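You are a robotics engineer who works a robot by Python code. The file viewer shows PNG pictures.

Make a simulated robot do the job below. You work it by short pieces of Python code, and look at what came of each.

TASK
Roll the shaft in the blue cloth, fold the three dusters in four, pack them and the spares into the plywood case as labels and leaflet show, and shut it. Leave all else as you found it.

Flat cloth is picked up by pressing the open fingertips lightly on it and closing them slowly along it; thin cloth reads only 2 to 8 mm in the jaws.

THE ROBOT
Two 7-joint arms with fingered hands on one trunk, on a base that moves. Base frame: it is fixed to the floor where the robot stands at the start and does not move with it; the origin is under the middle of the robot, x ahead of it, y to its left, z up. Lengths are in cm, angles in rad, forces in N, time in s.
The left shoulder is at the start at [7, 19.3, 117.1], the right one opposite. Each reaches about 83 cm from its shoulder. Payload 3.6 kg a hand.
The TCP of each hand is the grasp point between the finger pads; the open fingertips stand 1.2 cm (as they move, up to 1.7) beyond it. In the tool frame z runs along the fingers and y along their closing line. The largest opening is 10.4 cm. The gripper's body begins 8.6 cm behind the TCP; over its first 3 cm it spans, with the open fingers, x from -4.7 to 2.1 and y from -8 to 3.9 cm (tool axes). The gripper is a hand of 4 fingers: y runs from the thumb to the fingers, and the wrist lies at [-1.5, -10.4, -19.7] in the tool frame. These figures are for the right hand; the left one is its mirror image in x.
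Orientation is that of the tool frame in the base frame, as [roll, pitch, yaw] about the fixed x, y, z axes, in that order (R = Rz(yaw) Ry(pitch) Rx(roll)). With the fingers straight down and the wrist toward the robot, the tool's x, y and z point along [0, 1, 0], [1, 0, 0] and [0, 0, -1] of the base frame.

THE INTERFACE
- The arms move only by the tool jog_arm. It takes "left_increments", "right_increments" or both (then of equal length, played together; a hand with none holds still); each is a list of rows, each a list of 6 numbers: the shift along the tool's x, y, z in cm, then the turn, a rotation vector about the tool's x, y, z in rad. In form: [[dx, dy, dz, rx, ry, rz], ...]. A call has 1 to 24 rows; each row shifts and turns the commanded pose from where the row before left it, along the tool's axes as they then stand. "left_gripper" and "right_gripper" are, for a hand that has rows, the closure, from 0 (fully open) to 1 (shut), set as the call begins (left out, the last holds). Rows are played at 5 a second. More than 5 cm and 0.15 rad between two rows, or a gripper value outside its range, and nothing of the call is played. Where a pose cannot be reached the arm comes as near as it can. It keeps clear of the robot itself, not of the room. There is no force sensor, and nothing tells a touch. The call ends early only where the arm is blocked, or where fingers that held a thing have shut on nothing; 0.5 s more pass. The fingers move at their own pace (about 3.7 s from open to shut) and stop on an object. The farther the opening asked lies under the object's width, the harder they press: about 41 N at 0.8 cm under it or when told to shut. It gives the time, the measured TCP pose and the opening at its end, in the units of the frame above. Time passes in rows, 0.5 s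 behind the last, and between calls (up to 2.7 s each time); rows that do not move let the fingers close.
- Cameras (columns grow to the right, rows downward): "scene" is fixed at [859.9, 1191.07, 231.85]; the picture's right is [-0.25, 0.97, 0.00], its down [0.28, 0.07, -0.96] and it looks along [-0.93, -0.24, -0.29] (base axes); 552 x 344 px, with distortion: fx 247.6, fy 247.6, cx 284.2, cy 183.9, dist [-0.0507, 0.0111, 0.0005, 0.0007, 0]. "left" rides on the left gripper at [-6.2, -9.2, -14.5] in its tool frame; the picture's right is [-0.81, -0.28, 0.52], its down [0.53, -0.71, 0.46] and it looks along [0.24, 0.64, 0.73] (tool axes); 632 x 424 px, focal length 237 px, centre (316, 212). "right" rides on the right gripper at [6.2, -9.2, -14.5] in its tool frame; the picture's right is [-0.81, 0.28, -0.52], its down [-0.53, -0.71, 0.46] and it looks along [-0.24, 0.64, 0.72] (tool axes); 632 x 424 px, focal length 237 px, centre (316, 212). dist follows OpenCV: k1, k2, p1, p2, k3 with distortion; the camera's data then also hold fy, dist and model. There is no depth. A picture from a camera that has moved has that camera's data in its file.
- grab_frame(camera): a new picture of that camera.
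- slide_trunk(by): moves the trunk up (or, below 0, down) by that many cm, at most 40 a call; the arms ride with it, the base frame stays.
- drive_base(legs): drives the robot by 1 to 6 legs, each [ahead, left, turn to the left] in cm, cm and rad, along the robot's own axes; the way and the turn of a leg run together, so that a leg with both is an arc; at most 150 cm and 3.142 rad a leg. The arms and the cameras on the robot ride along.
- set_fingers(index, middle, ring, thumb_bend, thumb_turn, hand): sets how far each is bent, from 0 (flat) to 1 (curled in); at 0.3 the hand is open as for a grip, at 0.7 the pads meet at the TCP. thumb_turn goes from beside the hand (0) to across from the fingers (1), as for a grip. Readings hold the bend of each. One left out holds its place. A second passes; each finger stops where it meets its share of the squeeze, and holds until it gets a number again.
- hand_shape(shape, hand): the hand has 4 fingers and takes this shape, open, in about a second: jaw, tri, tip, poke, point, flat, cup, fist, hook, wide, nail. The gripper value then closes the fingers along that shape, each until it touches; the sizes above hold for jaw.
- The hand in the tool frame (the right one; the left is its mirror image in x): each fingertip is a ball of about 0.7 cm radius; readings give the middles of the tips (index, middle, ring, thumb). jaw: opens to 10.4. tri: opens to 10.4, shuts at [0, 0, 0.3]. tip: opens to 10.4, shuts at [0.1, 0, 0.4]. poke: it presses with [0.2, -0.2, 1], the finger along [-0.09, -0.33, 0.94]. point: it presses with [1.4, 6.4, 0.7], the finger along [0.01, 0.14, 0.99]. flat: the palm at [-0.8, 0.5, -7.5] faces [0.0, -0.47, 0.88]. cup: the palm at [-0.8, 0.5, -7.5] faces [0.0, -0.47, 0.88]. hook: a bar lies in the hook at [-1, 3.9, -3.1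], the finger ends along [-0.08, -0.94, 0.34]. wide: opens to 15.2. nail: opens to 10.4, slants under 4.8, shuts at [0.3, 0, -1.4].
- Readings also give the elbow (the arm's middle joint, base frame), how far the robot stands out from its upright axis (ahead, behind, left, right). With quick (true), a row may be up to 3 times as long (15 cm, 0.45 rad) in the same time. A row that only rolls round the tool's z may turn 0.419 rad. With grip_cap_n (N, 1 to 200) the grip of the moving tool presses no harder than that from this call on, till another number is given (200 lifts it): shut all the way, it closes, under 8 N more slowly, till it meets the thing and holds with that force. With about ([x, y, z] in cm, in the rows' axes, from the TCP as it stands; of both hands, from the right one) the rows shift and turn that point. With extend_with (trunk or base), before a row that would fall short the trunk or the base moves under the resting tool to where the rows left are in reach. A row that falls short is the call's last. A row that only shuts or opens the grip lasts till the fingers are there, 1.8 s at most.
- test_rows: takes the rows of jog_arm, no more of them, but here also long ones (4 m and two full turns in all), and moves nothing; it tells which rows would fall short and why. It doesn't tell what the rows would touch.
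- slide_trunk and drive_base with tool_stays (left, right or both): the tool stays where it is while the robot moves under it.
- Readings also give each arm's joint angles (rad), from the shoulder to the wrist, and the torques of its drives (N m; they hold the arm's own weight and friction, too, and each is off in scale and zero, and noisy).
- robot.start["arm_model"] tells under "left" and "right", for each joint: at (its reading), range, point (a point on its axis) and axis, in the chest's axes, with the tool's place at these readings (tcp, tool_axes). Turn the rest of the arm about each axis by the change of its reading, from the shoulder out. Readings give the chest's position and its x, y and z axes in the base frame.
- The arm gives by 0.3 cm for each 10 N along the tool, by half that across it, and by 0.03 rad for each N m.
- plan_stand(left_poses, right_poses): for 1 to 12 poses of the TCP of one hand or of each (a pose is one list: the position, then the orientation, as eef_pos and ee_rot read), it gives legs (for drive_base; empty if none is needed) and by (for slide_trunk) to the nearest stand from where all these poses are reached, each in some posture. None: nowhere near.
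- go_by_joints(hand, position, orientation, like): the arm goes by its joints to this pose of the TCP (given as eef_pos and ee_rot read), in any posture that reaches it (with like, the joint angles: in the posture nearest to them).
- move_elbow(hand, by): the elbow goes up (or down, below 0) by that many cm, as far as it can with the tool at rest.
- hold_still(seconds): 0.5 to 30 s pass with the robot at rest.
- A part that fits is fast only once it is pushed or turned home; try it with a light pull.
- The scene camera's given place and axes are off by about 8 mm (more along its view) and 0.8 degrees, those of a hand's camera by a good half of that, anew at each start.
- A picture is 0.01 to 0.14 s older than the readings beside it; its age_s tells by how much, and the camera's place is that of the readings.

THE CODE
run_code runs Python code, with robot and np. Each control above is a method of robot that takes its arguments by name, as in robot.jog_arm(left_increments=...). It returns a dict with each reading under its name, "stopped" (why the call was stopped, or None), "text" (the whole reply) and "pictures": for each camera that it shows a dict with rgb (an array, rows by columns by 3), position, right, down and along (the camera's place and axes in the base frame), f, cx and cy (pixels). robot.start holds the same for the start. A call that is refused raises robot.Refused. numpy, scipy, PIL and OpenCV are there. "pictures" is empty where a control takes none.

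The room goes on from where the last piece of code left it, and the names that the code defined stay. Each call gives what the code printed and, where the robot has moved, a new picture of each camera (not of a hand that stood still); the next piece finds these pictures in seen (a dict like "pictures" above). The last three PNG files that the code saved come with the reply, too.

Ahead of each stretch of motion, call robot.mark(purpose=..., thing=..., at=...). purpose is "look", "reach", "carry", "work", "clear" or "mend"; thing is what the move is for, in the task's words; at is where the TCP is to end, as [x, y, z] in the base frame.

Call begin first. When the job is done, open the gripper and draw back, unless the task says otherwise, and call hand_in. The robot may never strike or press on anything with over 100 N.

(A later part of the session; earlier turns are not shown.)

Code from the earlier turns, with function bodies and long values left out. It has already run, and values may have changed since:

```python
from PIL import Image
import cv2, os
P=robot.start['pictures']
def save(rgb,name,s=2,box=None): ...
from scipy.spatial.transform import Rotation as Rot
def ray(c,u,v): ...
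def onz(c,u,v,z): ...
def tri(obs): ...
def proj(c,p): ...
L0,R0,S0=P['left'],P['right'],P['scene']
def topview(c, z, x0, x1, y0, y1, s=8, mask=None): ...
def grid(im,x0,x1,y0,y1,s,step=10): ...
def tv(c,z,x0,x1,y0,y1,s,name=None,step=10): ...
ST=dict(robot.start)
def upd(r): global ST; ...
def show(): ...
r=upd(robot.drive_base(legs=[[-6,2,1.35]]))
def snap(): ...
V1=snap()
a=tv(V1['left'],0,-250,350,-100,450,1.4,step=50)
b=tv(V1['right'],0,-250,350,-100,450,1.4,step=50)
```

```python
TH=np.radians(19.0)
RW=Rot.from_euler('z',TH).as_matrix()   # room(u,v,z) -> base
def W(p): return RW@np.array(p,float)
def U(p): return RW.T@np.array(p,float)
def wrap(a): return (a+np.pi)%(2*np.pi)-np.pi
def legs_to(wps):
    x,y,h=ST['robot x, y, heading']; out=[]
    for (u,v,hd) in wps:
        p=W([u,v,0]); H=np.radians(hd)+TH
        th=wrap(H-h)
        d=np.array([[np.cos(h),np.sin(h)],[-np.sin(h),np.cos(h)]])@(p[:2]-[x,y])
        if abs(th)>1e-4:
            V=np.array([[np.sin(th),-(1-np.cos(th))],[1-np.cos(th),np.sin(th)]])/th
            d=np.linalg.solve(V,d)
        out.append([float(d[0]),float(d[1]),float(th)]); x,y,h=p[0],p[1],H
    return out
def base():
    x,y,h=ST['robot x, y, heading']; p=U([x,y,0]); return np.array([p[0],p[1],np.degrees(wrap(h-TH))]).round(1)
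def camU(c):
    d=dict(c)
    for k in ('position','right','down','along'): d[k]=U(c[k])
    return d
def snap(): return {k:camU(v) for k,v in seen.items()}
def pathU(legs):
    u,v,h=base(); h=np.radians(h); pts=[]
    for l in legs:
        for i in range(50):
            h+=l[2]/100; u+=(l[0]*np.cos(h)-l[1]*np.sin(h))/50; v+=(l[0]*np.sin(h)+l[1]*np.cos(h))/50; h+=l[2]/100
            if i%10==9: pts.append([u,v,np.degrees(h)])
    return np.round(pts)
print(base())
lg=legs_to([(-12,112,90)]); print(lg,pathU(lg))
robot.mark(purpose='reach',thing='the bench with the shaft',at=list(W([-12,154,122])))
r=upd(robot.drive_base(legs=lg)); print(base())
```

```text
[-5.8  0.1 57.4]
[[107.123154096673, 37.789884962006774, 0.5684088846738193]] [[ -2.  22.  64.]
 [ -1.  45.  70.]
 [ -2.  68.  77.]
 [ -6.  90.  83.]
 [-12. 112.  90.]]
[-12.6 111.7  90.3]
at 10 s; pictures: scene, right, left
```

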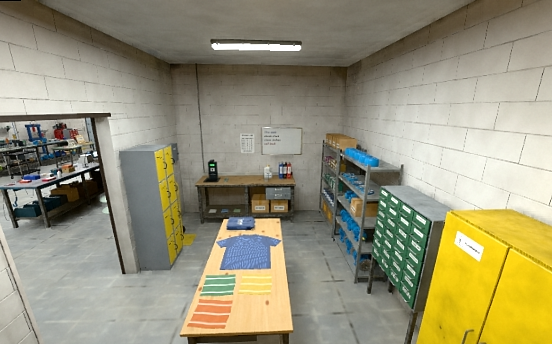

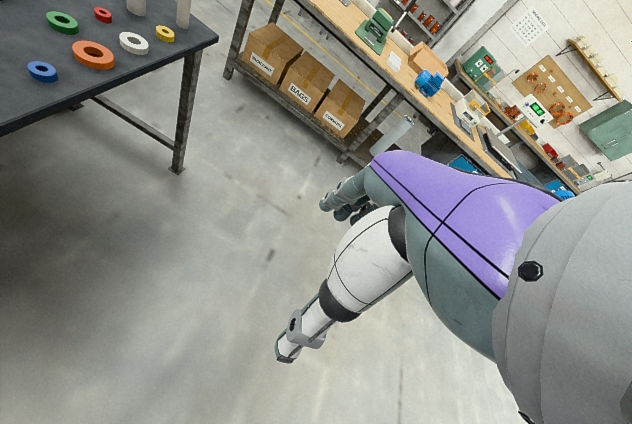

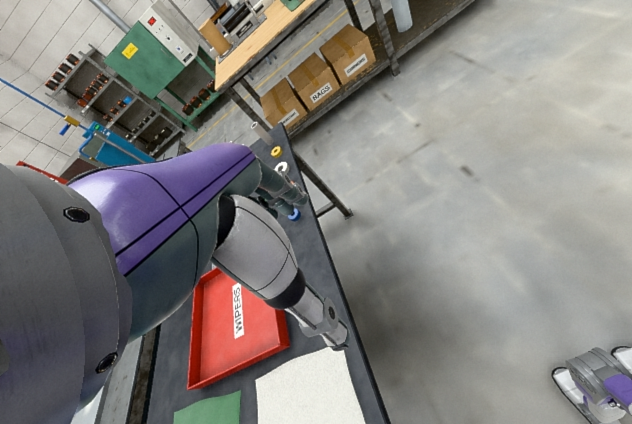

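```python
V0={k:camU(v) for k,v in P.items()}
V1={k:camU(v) for k,v in V1.items()}
V2=snap()
save(V2['left']['rgb'],'a.png',2.5)
save(V2['right']['rgb'],'b.png',2.5)
print('corner',tri([(V2['left'],283,123),(V2['right'],218,37)]))
print('yellow',tri([(V2['left'],276,151),(V2['right'],165,33)]))
print('blue',tri([(V2['left'],293,213),(V2['right'],42,70)]))
print('foot',onz(V2['left'],349,215,0),onz(V2['right'],176,170,0))
a=tv(V1['left'],78,-170,-40,70,260,4);b=tv(V2['left'],78,-170,-40,70,260,4);c=tv(V2['right'],78,-170,-40,70,260,4)
Image.fromarray(np.vstack([a,b,c])).save('c.png')
```

```text
corner (array([-61.34, 234.77,  86.12]), [0.54, 0.54])
yellow (array([-67.75, 216.09,  87.6 ]), [0.98, 0.98])
blue (array([-68.15, 180.95,  87.66]), [0.98, 0.98])
foot [-68.29858676 234.9596326    0.        ] [-67.49894109 232.26699276   0.        ]
at 10 s; pictures: a.png, b.png, c.png
```

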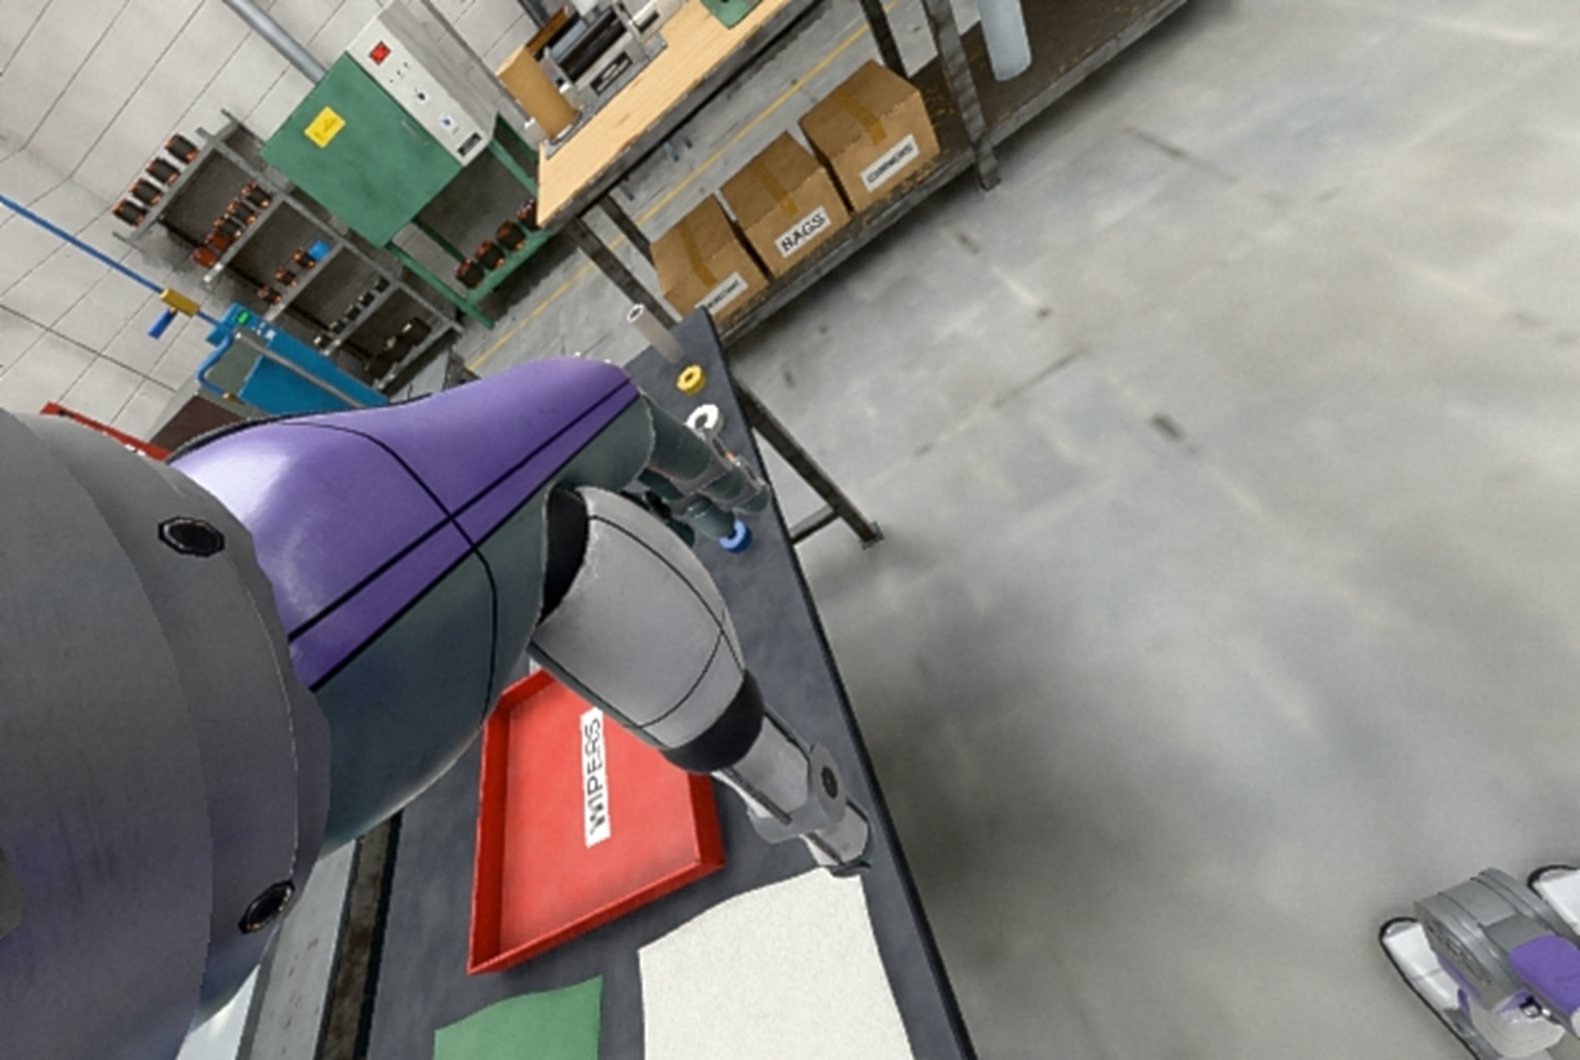

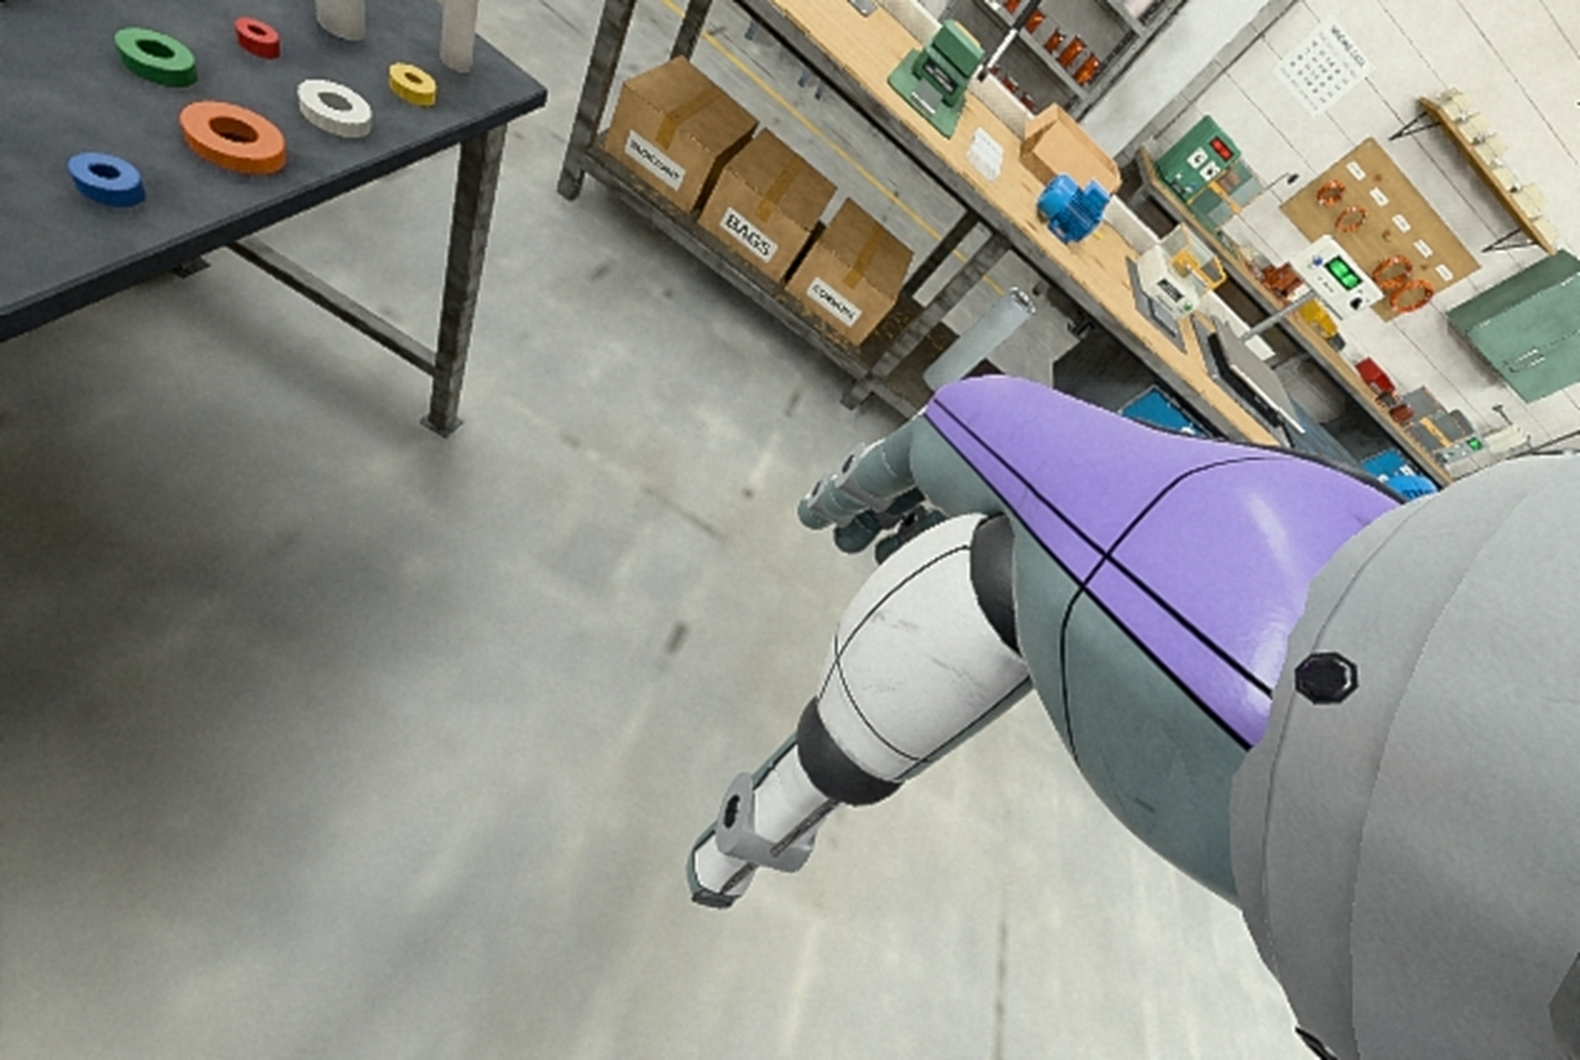

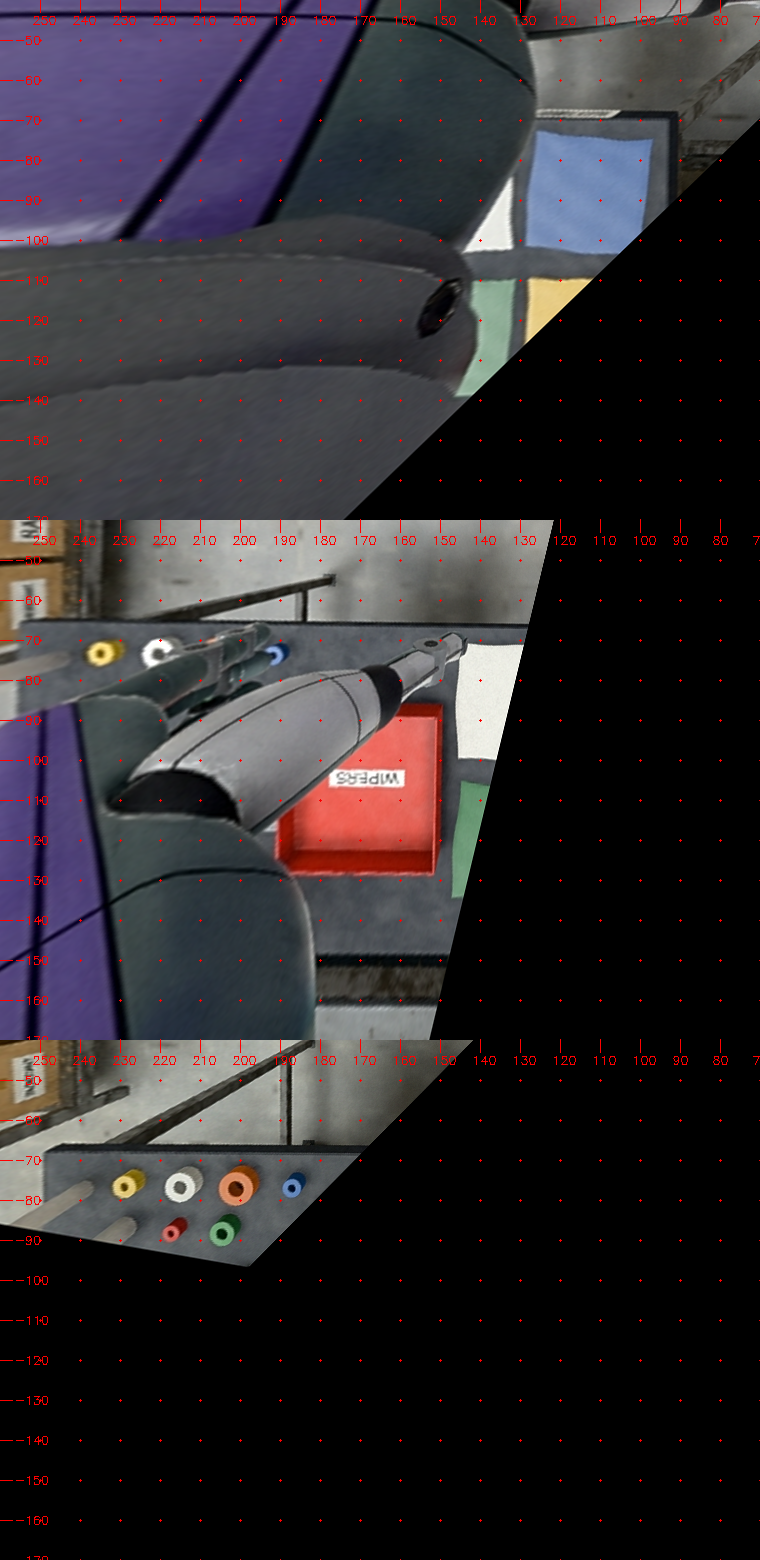

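```python
lg=legs_to([(15,125,15),(65,122,-30),(92,110,-90)]); print(np.round(lg,2),pathU(lg))
robot.mark(purpose='reach',thing='the shaft and the leaflet on the bench',at=list(W([92,68,122])))
r=upd(robot.drive_base(legs=lg)); print(base())
```

```text
[[ 29.34 -14.92  -1.31]
 [ 51.27   3.64  -0.79]
 [ 25.02  18.2   -1.05]] [[ -9. 117.  75.]
 [ -4. 121.  60.]
 [  2. 124.  45.]
 [  8. 125.  30.]
 [ 15. 125.  15.]
 [ 25. 128.   6.]
 [ 35. 129.  -3.]
 [ 45. 128. -12.]
 [ 55. 126. -21.]
 [ 65. 122. -30.]
 [ 71. 122. -42.]
 [ 77. 121. -54.]
 [ 83. 118. -66.]
 [ 88. 115. -78.]
 [ 92. 110. -90.]]
[ 91.4 111.5 -89.1]
at 19 s; pictures: scene, right, left
```

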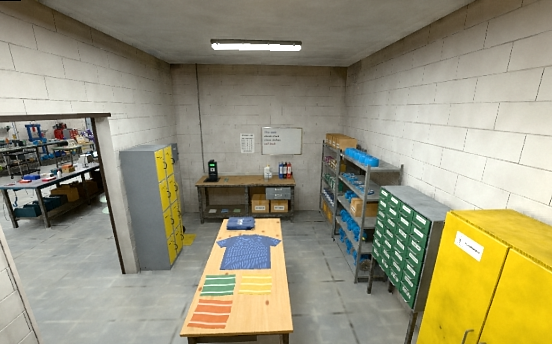

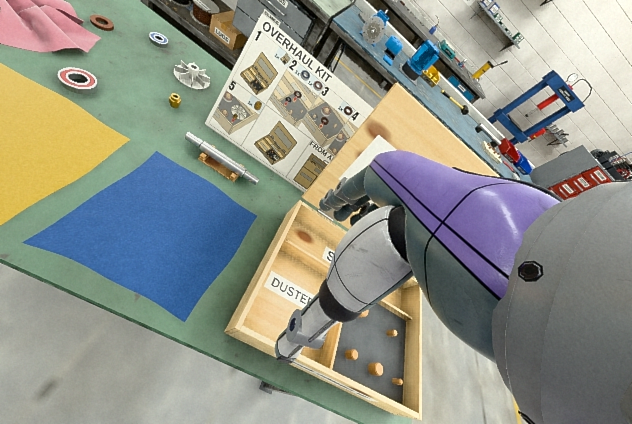

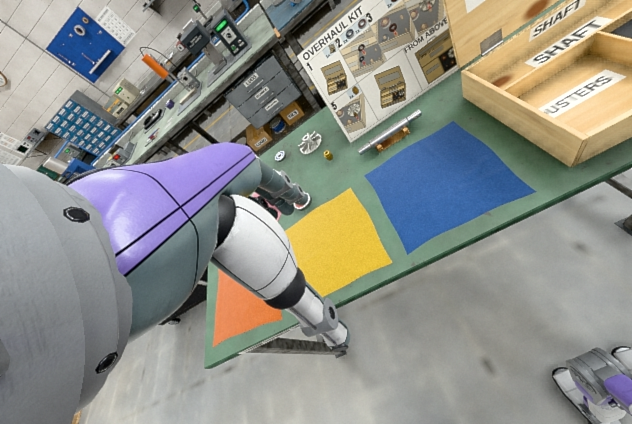

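```python
V3=snap()
save(V3['left']['rgb'],'a.png',2.5)
save(V3['right']['rgb'],'b.png',2.5)
# top view as the robot sees it facing -v : up = -v, right = -u
def top(c,z,u0,u1,v0,v1,s,step=5,g=True,interp=cv2.INTER_CUBIC):
    us=u1-(np.arange(int((u1-u0)*s))+0.0)/s; vs=v0+(np.arange(int((v1-v0)*s))+0.0)/s
    Vv,Uu=np.meshgrid(vs,us,indexing='ij')
    pts=np.stack([Uu,Vv,np.full_like(Uu,z)],-1).reshape(-1,3)
    zz=(pts-c['position'])@c['along']; uv=proj(c,pts); uv[zz<=0]=-10
    uv=uv.reshape(Uu.shape+(2,)).astype(np.float32)
    im=cv2.remap(np.asarray(c['rgb']).astype(np.uint8),uv[...,0],uv[...,1],interp)
    if g:
        for u in np.arange(np.ceil(u0/step)*step,u1,step):
            x=int(round((u1-u)*s)); cv2.putText(im,f'{u:.0f}',(x-10,12),0,0.38,(255,0,255),1)
            for v in np.arange(np.ceil(v0/step)*step,v1,step):
                y=int(round((v-v0)*s)); cv2.line(im,(x-2,y),(x+2,y),(255,0,255),1); cv2.line(im,(x,y-2),(x,y+2),(255,0,255),1)
        for v in np.arange(np.ceil(v0/step)*step,v1,step):
            cv2.putText(im,f'{v:.0f}',(0,int((v-v0)*s)+4),0,0.38,(255,0,255),1)
    return im
def sv(im,n): Image.fromarray(im).save(n)
l,rr=V3['left'],V3['right']
for n,a,b in [('blueFR',(455,122),(257,215)),('blueFL',(364,174),(157,151)),('blueNR',(536,193),(185,321)),('blueNL',(408,254),(22,242)),('yelFR',(350,187),(130,140)),('case',(571,167),(224,332)),('leafBL',(350,141),(205,122))]:
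    print(n,tri([(l,*a),(rr,*b)]))
sv(np.vstack([top(l,85,35,205,0,85,8),top(rr,85,35,205,0,85,8)]),'c.png')
```

```text
blueFR (array([96.86, 45.05, 85.44]), [0.05, 0.05])
blueFL (array([123.3 ,  44.61,  86.42]), [0.72, 0.72])
blueNR (array([97.77, 71.62, 84.47]), [0.35, 0.35])
blueNL (array([124.58,  71.26,  85.73]), [0.54, 0.54])
yelFR (array([128.64,  45.61,  86.03]), [0.76, 0.76])
case (array([90.71, 70.65, 85.29]), [0.42, 0.42])
leafBL (array([121.51,  29.36,  87.11]), [0.59, 0.59])
at 19 s; pictures: a.png, b.png, c.png
```

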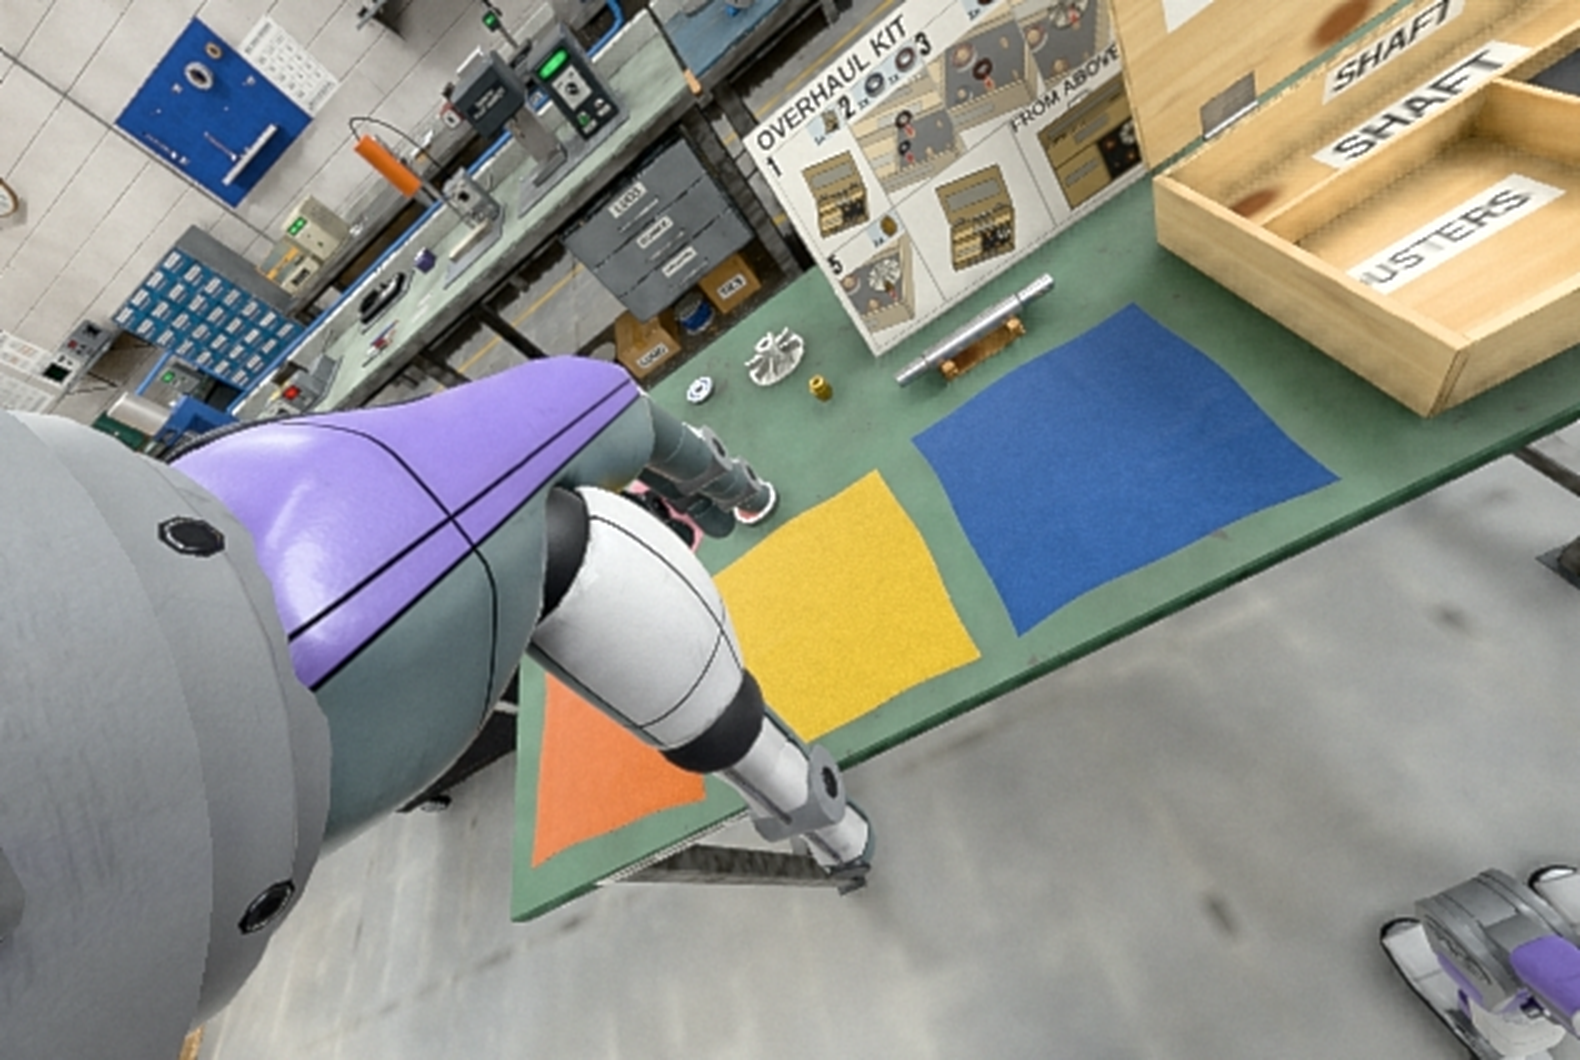

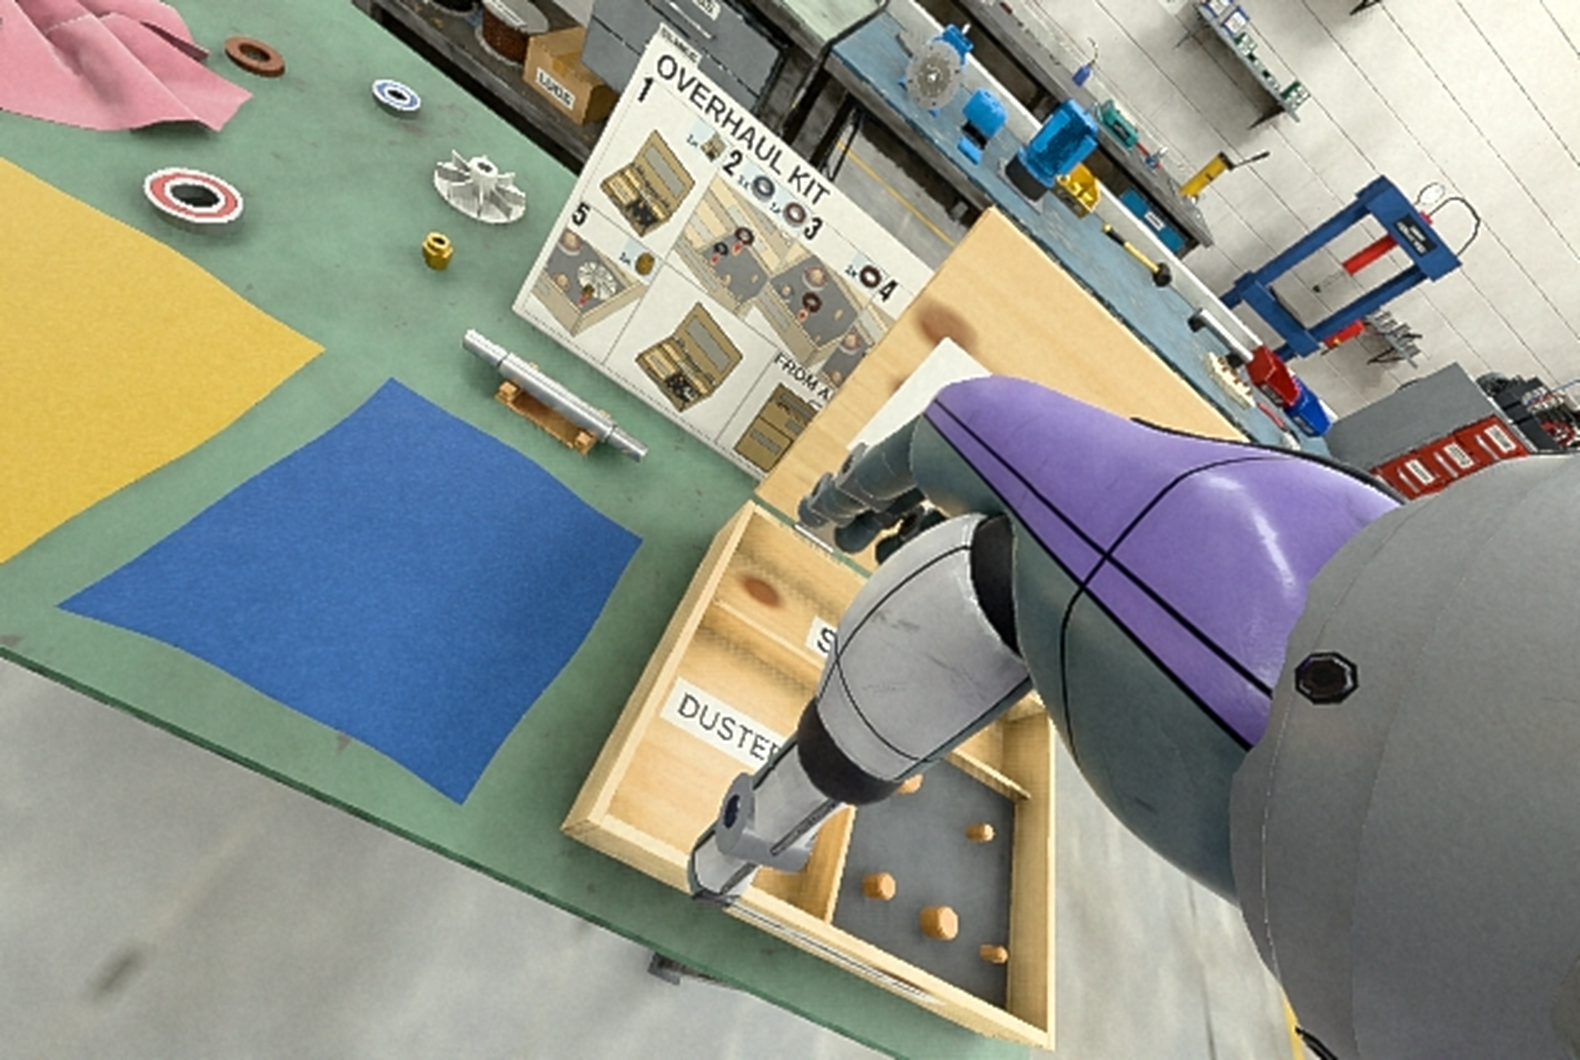

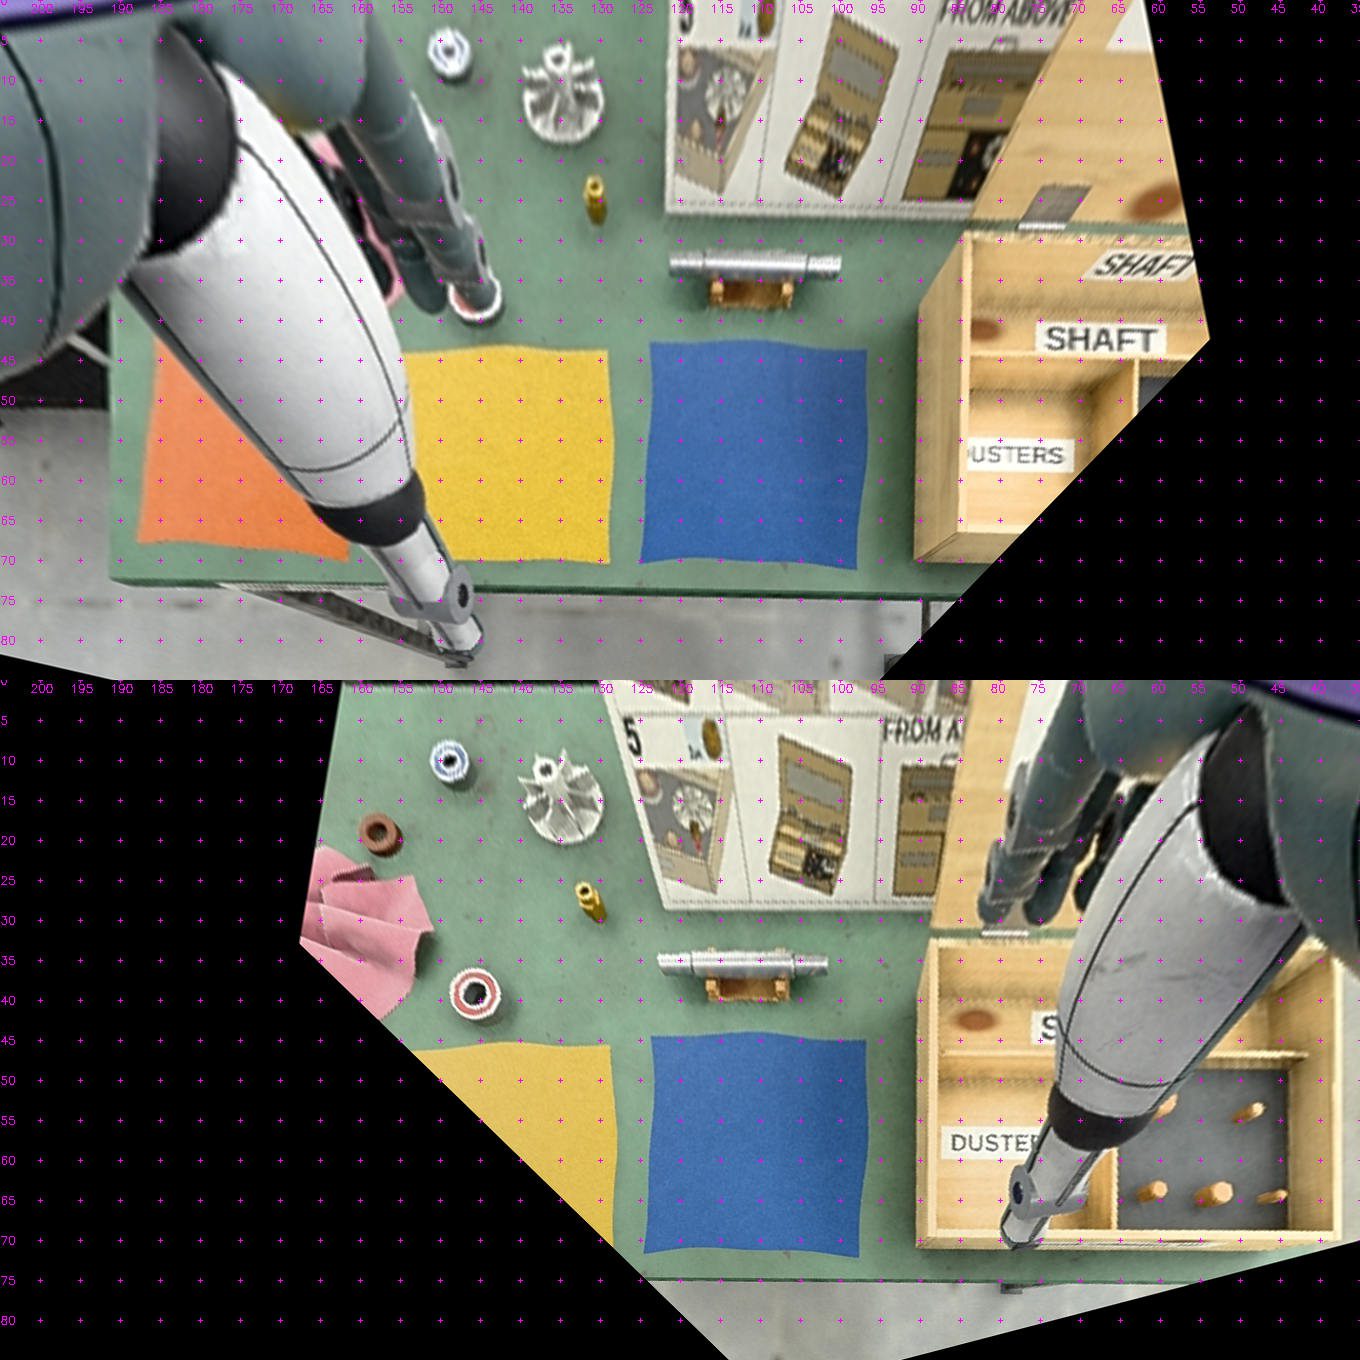

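```python
from scipy.spatial.transform import Slerp
from scipy.optimize import least_squares
import scipy.sparse as sp
def meas(h):
    return U(ST[h+'_eef_pos']), RW.T@Rot.from_euler('xyz',ST[h+'_ee_rot']).as_matrix()
CMD={}
def sync(*hs):
    for h in hs or ('left','right'): CMD[h]=meas(h)
sync()
RD=np.array([[1,0,0],[0,-1,0],[0,0,-1]],float)
def Rt(yaw=0,pitch=0,roll=0):
    # yaw: to the left; pitch: fingers swing forward (tool +y); roll: fingers swing to tool +x (left)
    return Rot.from_euler('z',yaw,degrees=True).as_matrix()@RD@Rot.from_euler('x',-pitch,degrees=True).as_matrix()@Rot.from_euler('y',roll,degrees=True).as_matrix()
def ang(Ra,Rb): return np.linalg.norm(Rot.from_matrix(Ra.T@Rb).as_rotvec())
def dense(start,wps,blend=3.0):
    # polyline with rounded corners -> dense poses
    Ps=[np.array(start[0],float)]; Rs=[start[1]]
    for w in wps:
        Ps.append(np.array(w[0],float)); Rs.append(Rs[-1] if len(w)<2 or w[1] is None else w[1])
    sl=Slerp(np.arange(len(Rs)),Rot.from_matrix(np.array(Rs)))
    ts=np.linspace(0,len(Ps)-1,100*(len(Ps)-1)+1); Ps=np.array(Ps)
    pp=np.stack([np.interp(ts,np.arange(len(Ps)),Ps[:,i]) for i in range(3)],1)
    for k in range(1,len(Ps)-1):
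        la,lb=np.linalg.norm(Ps[k]-Ps[k-1]),np.linalg.norm(Ps[k+1]-Ps[k])
        if blend<=0 or la<1e-3 or lb<1e-3: continue
        fa,fb=min(blend/la,.49),min(blend/lb,.49)
        i0,i1=int(round(100*(k-fa))),int(round(100*(k+fb)))
        if i1-i0<2: continue
        A,B=pp[i0].copy(),pp[i1].copy(); s=np.linspace(0,1,i1-i0+1)[:,None]
        pp[i0:i1+1]=(1-s)**2*A+2*s*(1-s)*Ps[k]+s**2*B
    return pp,sl(ts)
def cost(pp,rr,v,w):
    dp=np.linalg.norm(np.diff(pp,axis=0),axis=1); dr=(rr[:-1].inv()*rr[1:]).magnitude()
    return np.concatenate([[0],np.cumsum(np.maximum(dp/v,dr/w)+1e-9)])
def sample(pp,rr,c,n,ease=True):
    if ease and n>=4:
        wts=np.ones(n); wts[0]=wts[-1]=0.5; f=np.cumsum(wts)/wts.sum()
    else: f=np.arange(1,n+1)/n
    t=np.clip(np.interp(f*c[-1],c,np.arange(len(c))),0,len(c)-1)
    P_=np.stack([np.interp(t,np.arange(len(c)),pp[:,i]) for i in range(3)],1)
    return list(zip(P_,Slerp(np.arange(len(c)),rr)(t).as_matrix()))
def torows(start,poses):
    p,R=start; rows=[]
    for q,Q in poses:
        rows.append([float(x) for x in np.r_[R.T@(q-p),Rot.from_matrix(R.T@Q).as_rotvec()]]); p,R=q,Q
    return rows
def plan(left=None,right=None,v=4.5,w=0.14,blend=3.0,nmin=1):
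    D={}
    for h,wps in (('left',left),('right',right)):
        if wps is not None:
            pp,rr=dense(CMD[h],wps,blend); D[h]=(pp,rr,cost(pp,rr,v,w))
    n=max(nmin,max(int(np.ceil(d[2][-1]-1e-4)) for d in D.values()))
    if n>=3: n+=1
    return {h:sample(*d,n) for h,d in D.items()}
def test(pl,starts=None):
    kw={}
    for h,ps in pl.items():
        if len(ps)>24:
            idx=np.unique(np.round(np.linspace(0,len(ps)-1,24)).astype(int)); ps=[ps[i] for i in idx]
        kw[h+'_increments']=torows(CMD[h],ps)
    r=robot.test_rows(**kw); return r['text']
def play(pl,lg=None,rg=None,quiet=False,**kw):
    n=len(next(iter(pl.values()))); k=int(np.ceil(n/24)); m=int(np.ceil(n/k))
    for i in range(0,n,m):
        a=dict(kw)
        for h,ps in pl.items(): a[h+'_increments']=torows(CMD[h],ps[i:i+m])
        if lg is not None and i==0: a['left_gripper']=float(lg)
        if rg is not None and i==0: a['right_gripper']=float(rg)
        r=upd(robot.jog_arm(**a))
        for h,ps in pl.items(): CMD[h]=ps[i:i+m][-1]
        if r.get('stopped'):
            print(r['text']); sync(*pl.keys()); break
    if not quiet: rep(*pl.keys())
    return r
def rep(*hs):
    for h in hs or ('left','right'):
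        p,R=meas(h); print(h,'at',p.round(2),'err',(p-CMD[h][0]).round(2),'rot err',Rot.from_matrix(R@CMD[h][1].T).as_rotvec().round(3),'w',ST[h+'_width'],'q',np.round(ST[h+'_joint angles'],2),'elb',U(ST[h+'_elbow']).round(0))
def go(left=None,right=None,lg=None,rg=None,v=4.5,w=0.14,blend=3.0,nmin=1,**kw):
    return play(plan(left,right,v,w,blend,nmin),lg,rg,**kw)
def mark(pur,thing,at): robot.mark(purpose=pur,thing=thing,at=[float(x) for x in W(at)])
def drive(wps,**kw):
    r=upd(robot.drive_base(legs=legs_to(wps),**kw)); sync(); print('base',base()); return r
# hand masks from the constant part of the pictures
VIEWS=[]
for i,V in enumerate([V0,V1,V2,V3]):
    for h in ('left','right'):
        c=dict(V[h]); c['hand']=h; c['stand']=i; VIEWS.append(c)
polyR=np.array([(632,175),(560,178),(445,158),(400,144),(368,150),(358,165),(312,198),(318,235),(325,262),(312,295),(283,312),(268,345),(280,370),(330,350),(360,328),(412,285),(440,340),(488,365),(495,424),(632,424)])
MASK={'right':np.full((424,632),255,np.uint8)}; cv2.fillPoly(MASK['right'],[polyR],0); MASK['left']=MASK['right'][:,::-1].copy()
sift=cv2.SIFT_create(4000,contrastThreshold=0.015)
def feats(c):
    if 'kp' not in c:
        g=cv2.cvtColor(np.asarray(c['rgb']).astype(np.uint8),cv2.COLOR_RGB2GRAY)
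        g=cv2.resize(g,None,fx=2,fy=2,interpolation=cv2.INTER_CUBIC); m=cv2.resize(MASK[c['hand']],None,fx=2,fy=2,interpolation=cv2.INTER_NEAREST)
        kp,de=sift.detectAndCompute(g,m); c['kp']=(np.array([k.pt for k in kp])-0.25+0.5)/2-0.5; c['de']=np.sqrt(de/de.sum(1,keepdims=True)).astype(np.float32)
    return c['kp'],c['de']
def Rc(c): return np.stack([c['right'],c['down'],c['along']],1)
def dirs(c,uv): 
    d=np.c_[(uv[:,0]-c['cx'])/c['f'],(uv[:,1]-c['cy'])/c['f'],np.ones(len(uv))]; return d/np.linalg.norm(d,axis=1,keepdims=True)
def epi(pa,da,pb,db):
    b=pb-pa; n=np.cross(da,db); na=np.linalg.norm(np.cross(b,da),axis=1); nb=np.linalg.norm(np.cross(b,db),axis=1)
    return (n@b)/np.sqrt(na**2+nb**2)*236.6
MATCH={}
def match(i,j):
    if (i,j) in MATCH: return MATCH[i,j]
    a,b=VIEWS[i],VIEWS[j]; ka,da=feats(a); kb,db=feats(b)
    ms=cv2.BFMatcher().knnMatch(da,db,k=2); g=[(m.queryIdx,m.trainIdx) for m,n in ms if m.distance<0.75*n.distance]
    if len(g)<3: MATCH[i,j]=(np.zeros((0,2)),np.zeros((0,2))); return MATCH[i,j]
    g=np.array(g); A,B=ka[g[:,0]],kb[g[:,1]]
    e=epi(a['position'],dirs(a,A)@Rc(a).T,b['position'],dirs(b,B)@Rc(b).T); ok=np.abs(e)<6
    MATCH[i,j]=(A[ok],B[ok]); return MATCH[i,j]
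for i in range(len(VIEWS)):
    print([len(match(i,j)[0]) if j>i else 0 for j in range(len(VIEWS))])
```

```text
[0, 18, 10, 37, 1, 4, 9, 5]
[0, 0, 3, 2, 5, 0, 58, 5]
[0, 0, 0, 31, 10, 59, 3, 0]
[0, 0, 0, 0, 5, 5, 2, 3]
[0, 0, 0, 0, 0, 47, 4, 1]
[0, 0, 0, 0, 0, 0, 2, 2]
[0, 0, 0, 0, 0, 0, 0, 125]
[0, 0, 0, 0, 0, 0, 0, 0]
at 19 s; pictures: none, as the robot has not moved
```

```python
MOUNT={}
for h in ('left','right'):
    p,R=meas(h); c=V3[h]; MOUNT[h]=(R.T@(c['position']-p),R.T@Rc(c))
print(MOUNT)
def camat(h,p,R):
    t,M=MOUNT[h]; C=R@M
    return dict(position=np.array(p)+R@t,right=C[:,0],down=C[:,1],along=C[:,2],f=236.6,cx=316.,cy=212.)
def boxl(u0,u1,v0,v1,z): return [(u0,v0,z),(u1,v0,z),(u1,v1,z),(u0,v1,z),(u0,v0,z)]
SC={'leaf':[(121.5,29,86),(82,29,86),(82,21,115),(121.5,21,115),(121.5,29,86)],'lid':[(90,40,93),(45,40,93),(45,32,122),(90,32,122),(90,40,93)],
 'blue':boxl(97,124,45,71.5,85.5),'yel':boxl(129,155,45,71,85.5),'ora':boxl(161,187,44,70,85.5),'case':boxl(45,90.5,40,70.6,93),'shaft':[(101,38,89),(121,38,89)],'pink':boxl(152,180,18,42,86)}
def preview(h,p,R):
    c=camat(h,p,R); im=np.dstack([MASK[h]//2+100]*3).copy()
    for n,pl in SC.items():
        pl=np.array(pl,float); pts=np.concatenate([np.linspace(a,b,30) for a,b in zip(pl[:-1],pl[1:])])
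        ok=(pts-c['position'])@c['along']>1; uv=proj(c,pts)
        for q in uv[ok]:
            if abs(q).max()<2000: cv2.circle(im,(int(q[0]),int(q[1])),1,(200,0,0),-1)
        m=pts.mean(0)
        if (m-c['position'])@c['along']>1:
            q=proj(c,m)[0]
            if abs(q).max()<2000: cv2.putText(im,n,(int(q[0]),int(q[1])),0,.5,(0,0,200),1)
    return im
ims=[preview('left',(113,50,108),Rt(-10,40)),preview('left',(110,48,106),Rt(-25,45)),preview('left',(111,42,102),Rt(0,30)),preview('right',(88,72,104),Rt(0,20))]
sv(np.vstack([np.hstack(ims[:2]),np.hstack(ims[2:])]),'a.png')
def ee(p,R): return [float(x) for x in np.r_[W(p),Rot.from_matrix(RW@R).as_euler('xyz')]]
print(test(plan(left=[((113,50,108),Rt(-10,40))],right=[((80,78,110),Rt(0,15))])))
print(robot.plan_stand(left_poses=[ee((111,38,88.5),Rt()),ee((111,64,87),Rt())]))
```

```text
{'left': (array([ -6.27351828,  -9.19689471, -14.49632354]), array([[-0.81074955,  0.53242159,  0.24355299],
       [-0.2755315 , -0.71412318,  0.64344438],
       [ 0.51656734,  0.45447489,  0.72565072]])), 'right': (array([  6.28580801,  -9.14460474, -14.56372623]), array([[-0.81062195, -0.53278235, -0.24268153],
       [ 0.2761511 , -0.71344179,  0.64398415],
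       [-0.51628755,  0.45500942,  0.72556238]]))}
right hand would fall short: row 8, 9, 10, 11 (row 8: joint 4 at its end (1 is at the shoulder); short by 2.2 cm and 0.035 rad; the last pose is in reach with the trunk moved by -15.0 cm; with extend_with the robot looks for a place from which the rows are in reach)
left fingertips at the last pose, as now bent (base frame): [[90.7, 79.4, 111.5], [92.4, 79.5, 111.5], [94.0, 80.0, 111.8], [89.8, 88.4, 104.1]]
right fingertips at the last pose, as now bent (base frame): [[52.6, 94.6, 111.2], [51.1, 94.0, 111.2], [49.4, 93.5, 111.5], [48.4, 105.1, 108.3]]
{'stopped': None, 'text': 'legs: [[7.5, 0.0, 0.0]]\nby: 0.0', 'legs': [[7.5, 0.0, 0.0]], 'by': 0.0, 'pictures': {}}
at 19 s; pictures: scene, a.png
```

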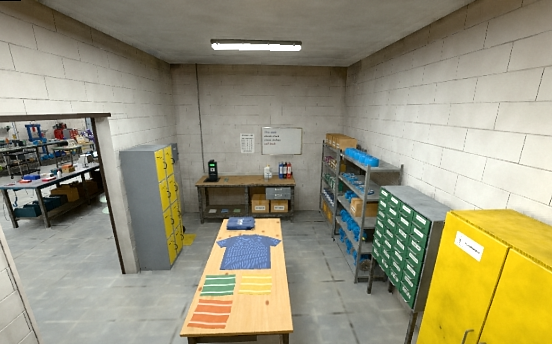

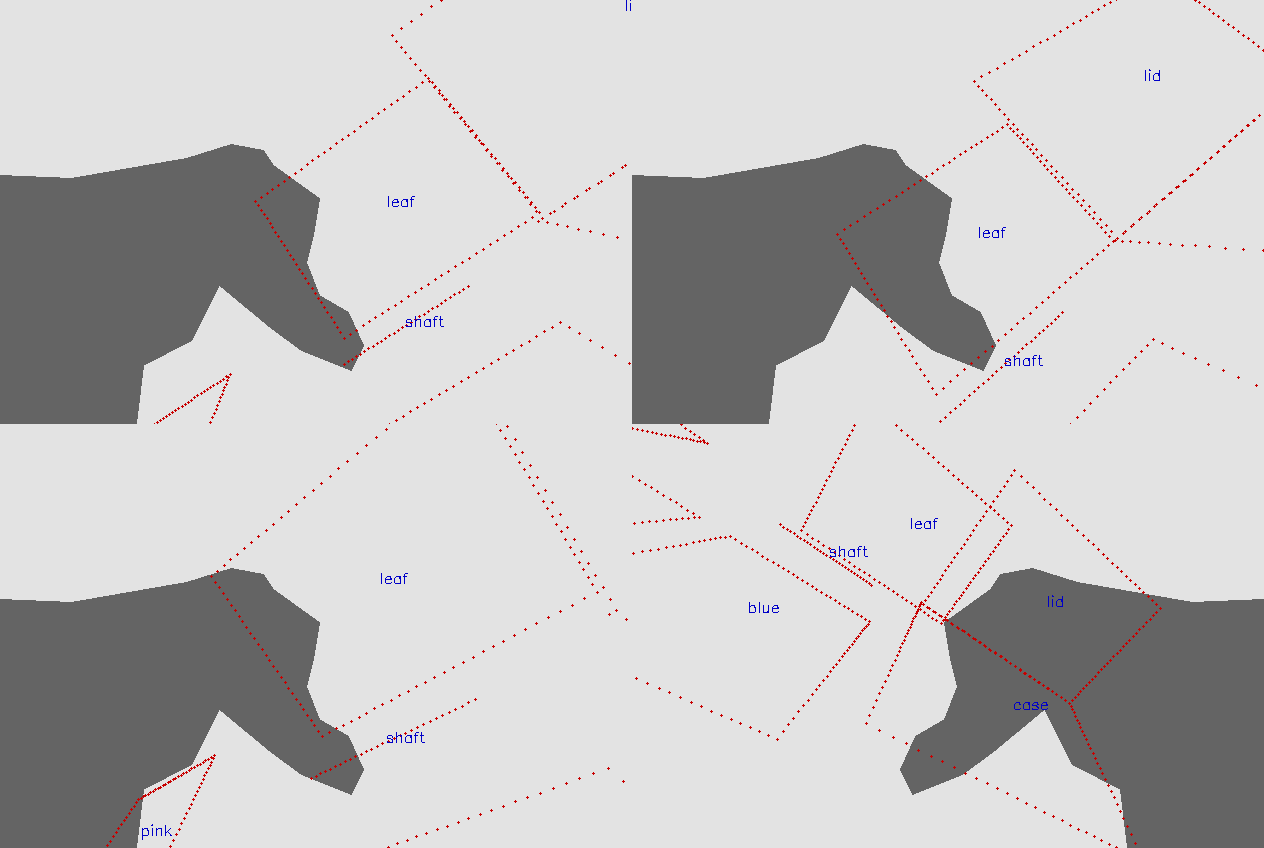

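```python
AM=robot.start['arm_model']
def fk_chest(h,q):
    m=AM[h]; R=np.eye(3); t=np.zeros(3); pts=[]; axs=[]
    for i in range(7):
        a=np.array(m['axis'][i],float); a/=np.linalg.norm(a); p=np.array(m['point'][i],float)
        pts.append(R@p+t); axs.append(R@a)
        Q=Rot.from_rotvec(a*(q[i]-m['at'][i])).as_matrix()
        t=t+R@(p-Q@p); R=R@Q
    return R@np.array(m['tcp'])+t, R@np.array(m['tool_axes']).T, np.array(pts), np.array(axs)
def chest(): return U(ST['chest position']), RW.T@np.array(ST['chest axes']).T
def fk(h,q,ch=None):
    cp,cR=ch or chest(); p,R,pts,axs=fk_chest(h,q)
    return cp+cR@p,cR@R,cp+pts@cR.T,axs@cR.T
for h in ('left','right'):
    p,R,pts,axs=fk(h,ST[h+'_joint angles']); print(p.round(1),meas(h)[0].round(1)); print(pts.round(1)); print(np.linalg.norm(pts[3]-pts[1]),np.linalg.norm(pts[5]-pts[3]),np.linalg.norm(pts[5]-pts[1])); print('wrist in tool',(R.T@(pts[5]-p)).round(1),(R.T@axs[6]).round(2))
def ik(h,p,R,q0,ch=None,reg=0.02):
    lo,hi=np.array(AM[h]['range']).T; q0=np.clip(q0,lo+1e-3,hi-1e-3)
    def f(q):
        a,B,_,_=fk(h,q,ch); return np.r_[a-p,20*Rot.from_matrix(B@R.T).as_rotvec(),reg*(q-q0)]
    s=least_squares(f,q0,bounds=(lo,hi)); return s.x,np.linalg.norm(s.fun[:6])
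print(chest())
for h in ('left','right'):
    q=np.zeros(7); print(h,fk_chest(h,q)[2].round(1),fk_chest(h,q)[3].round(2))
```

```text
[129.7  83.2 124.3] [129.7  83.2 124.4]
[[104.4 104.9 117.1]
 [111.2 105.  117.1]
 [119.9 107.9 118.7]
 [140.4 113.1 124.8]
 [139.1 106.8 132.1]
 [131.   93.7 144.1]
 [131.1  90.4 139.7]]
31.337078298760893 28.947339332530774 35.36837774040639
wrist in tool [  1.5 -10.4 -19.7] [ 0.  -0.6 -0.8]
[ 93.   69.7 122.2] [ 93.   69.7 122.2]
[[ 79.4 104.5 117.1]
 [ 72.6 104.4 117.1]
 [ 69.   97.5 122.2]
 [ 63.2  80.7 135.2]
 [ 72.1  79.  138.6]
 [ 91.4  80.1 141.9]
 [ 91.4  76.8 137.5]]
31.33105265855724 28.95132758854771 39.442366168611365
wrist in tool [ -1.5 -10.5 -19.7] [-0.   0.6  0.8]
(array([ 91.88115826, 106.4457362 , 118.02      ]), array([[ 1.27922239e-02,  9.99914599e-01,  6.98667652e-03],
       [-8.83393264e-01,  1.45524898e-02, -4.68393378e-01],
       [-4.68400000e-01, -1.00000000e-04,  8.83500000e-01]]))
left [[  2.   12.5   0. ]
 [  2.   19.3   0. ]
 [  2.   19.3  -9.4]
 [  4.9  19.3 -31.2]
 [  2.   19.3 -40.4]
 [  2.   19.3 -60. ]
 [  2.   19.3 -65.5]] [[ 0. -1.  0.]
 [ 1.  0.  0.]
 [-0.  0.  1.]
 [ 0. -1.  0.]
 [-0.  0.  1.]
 [ 0. -1.  0.]
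 [-0.  0.  1.]]
right [[  2.  -12.5   0. ]
 [  2.  -19.3   0. ]
 [  2.  -19.3  -9.4]
 [  4.9 -19.3 -31.2]
 [  2.  -19.3 -40.4]
 [  2.  -19.3 -60. ]
 [  2.  -19.3 -65.5]] [[ 0. -1.  0.]
 [-1.  0.  0.]
 [-0. -0. -1.]
 [-0. -1.  0.]
 [ 0. -0. -1.]
 [-0. -1.  0.]
 [ 0. -0. -1.]]
at 19 s; pictures: none, as the robot has not moved
```

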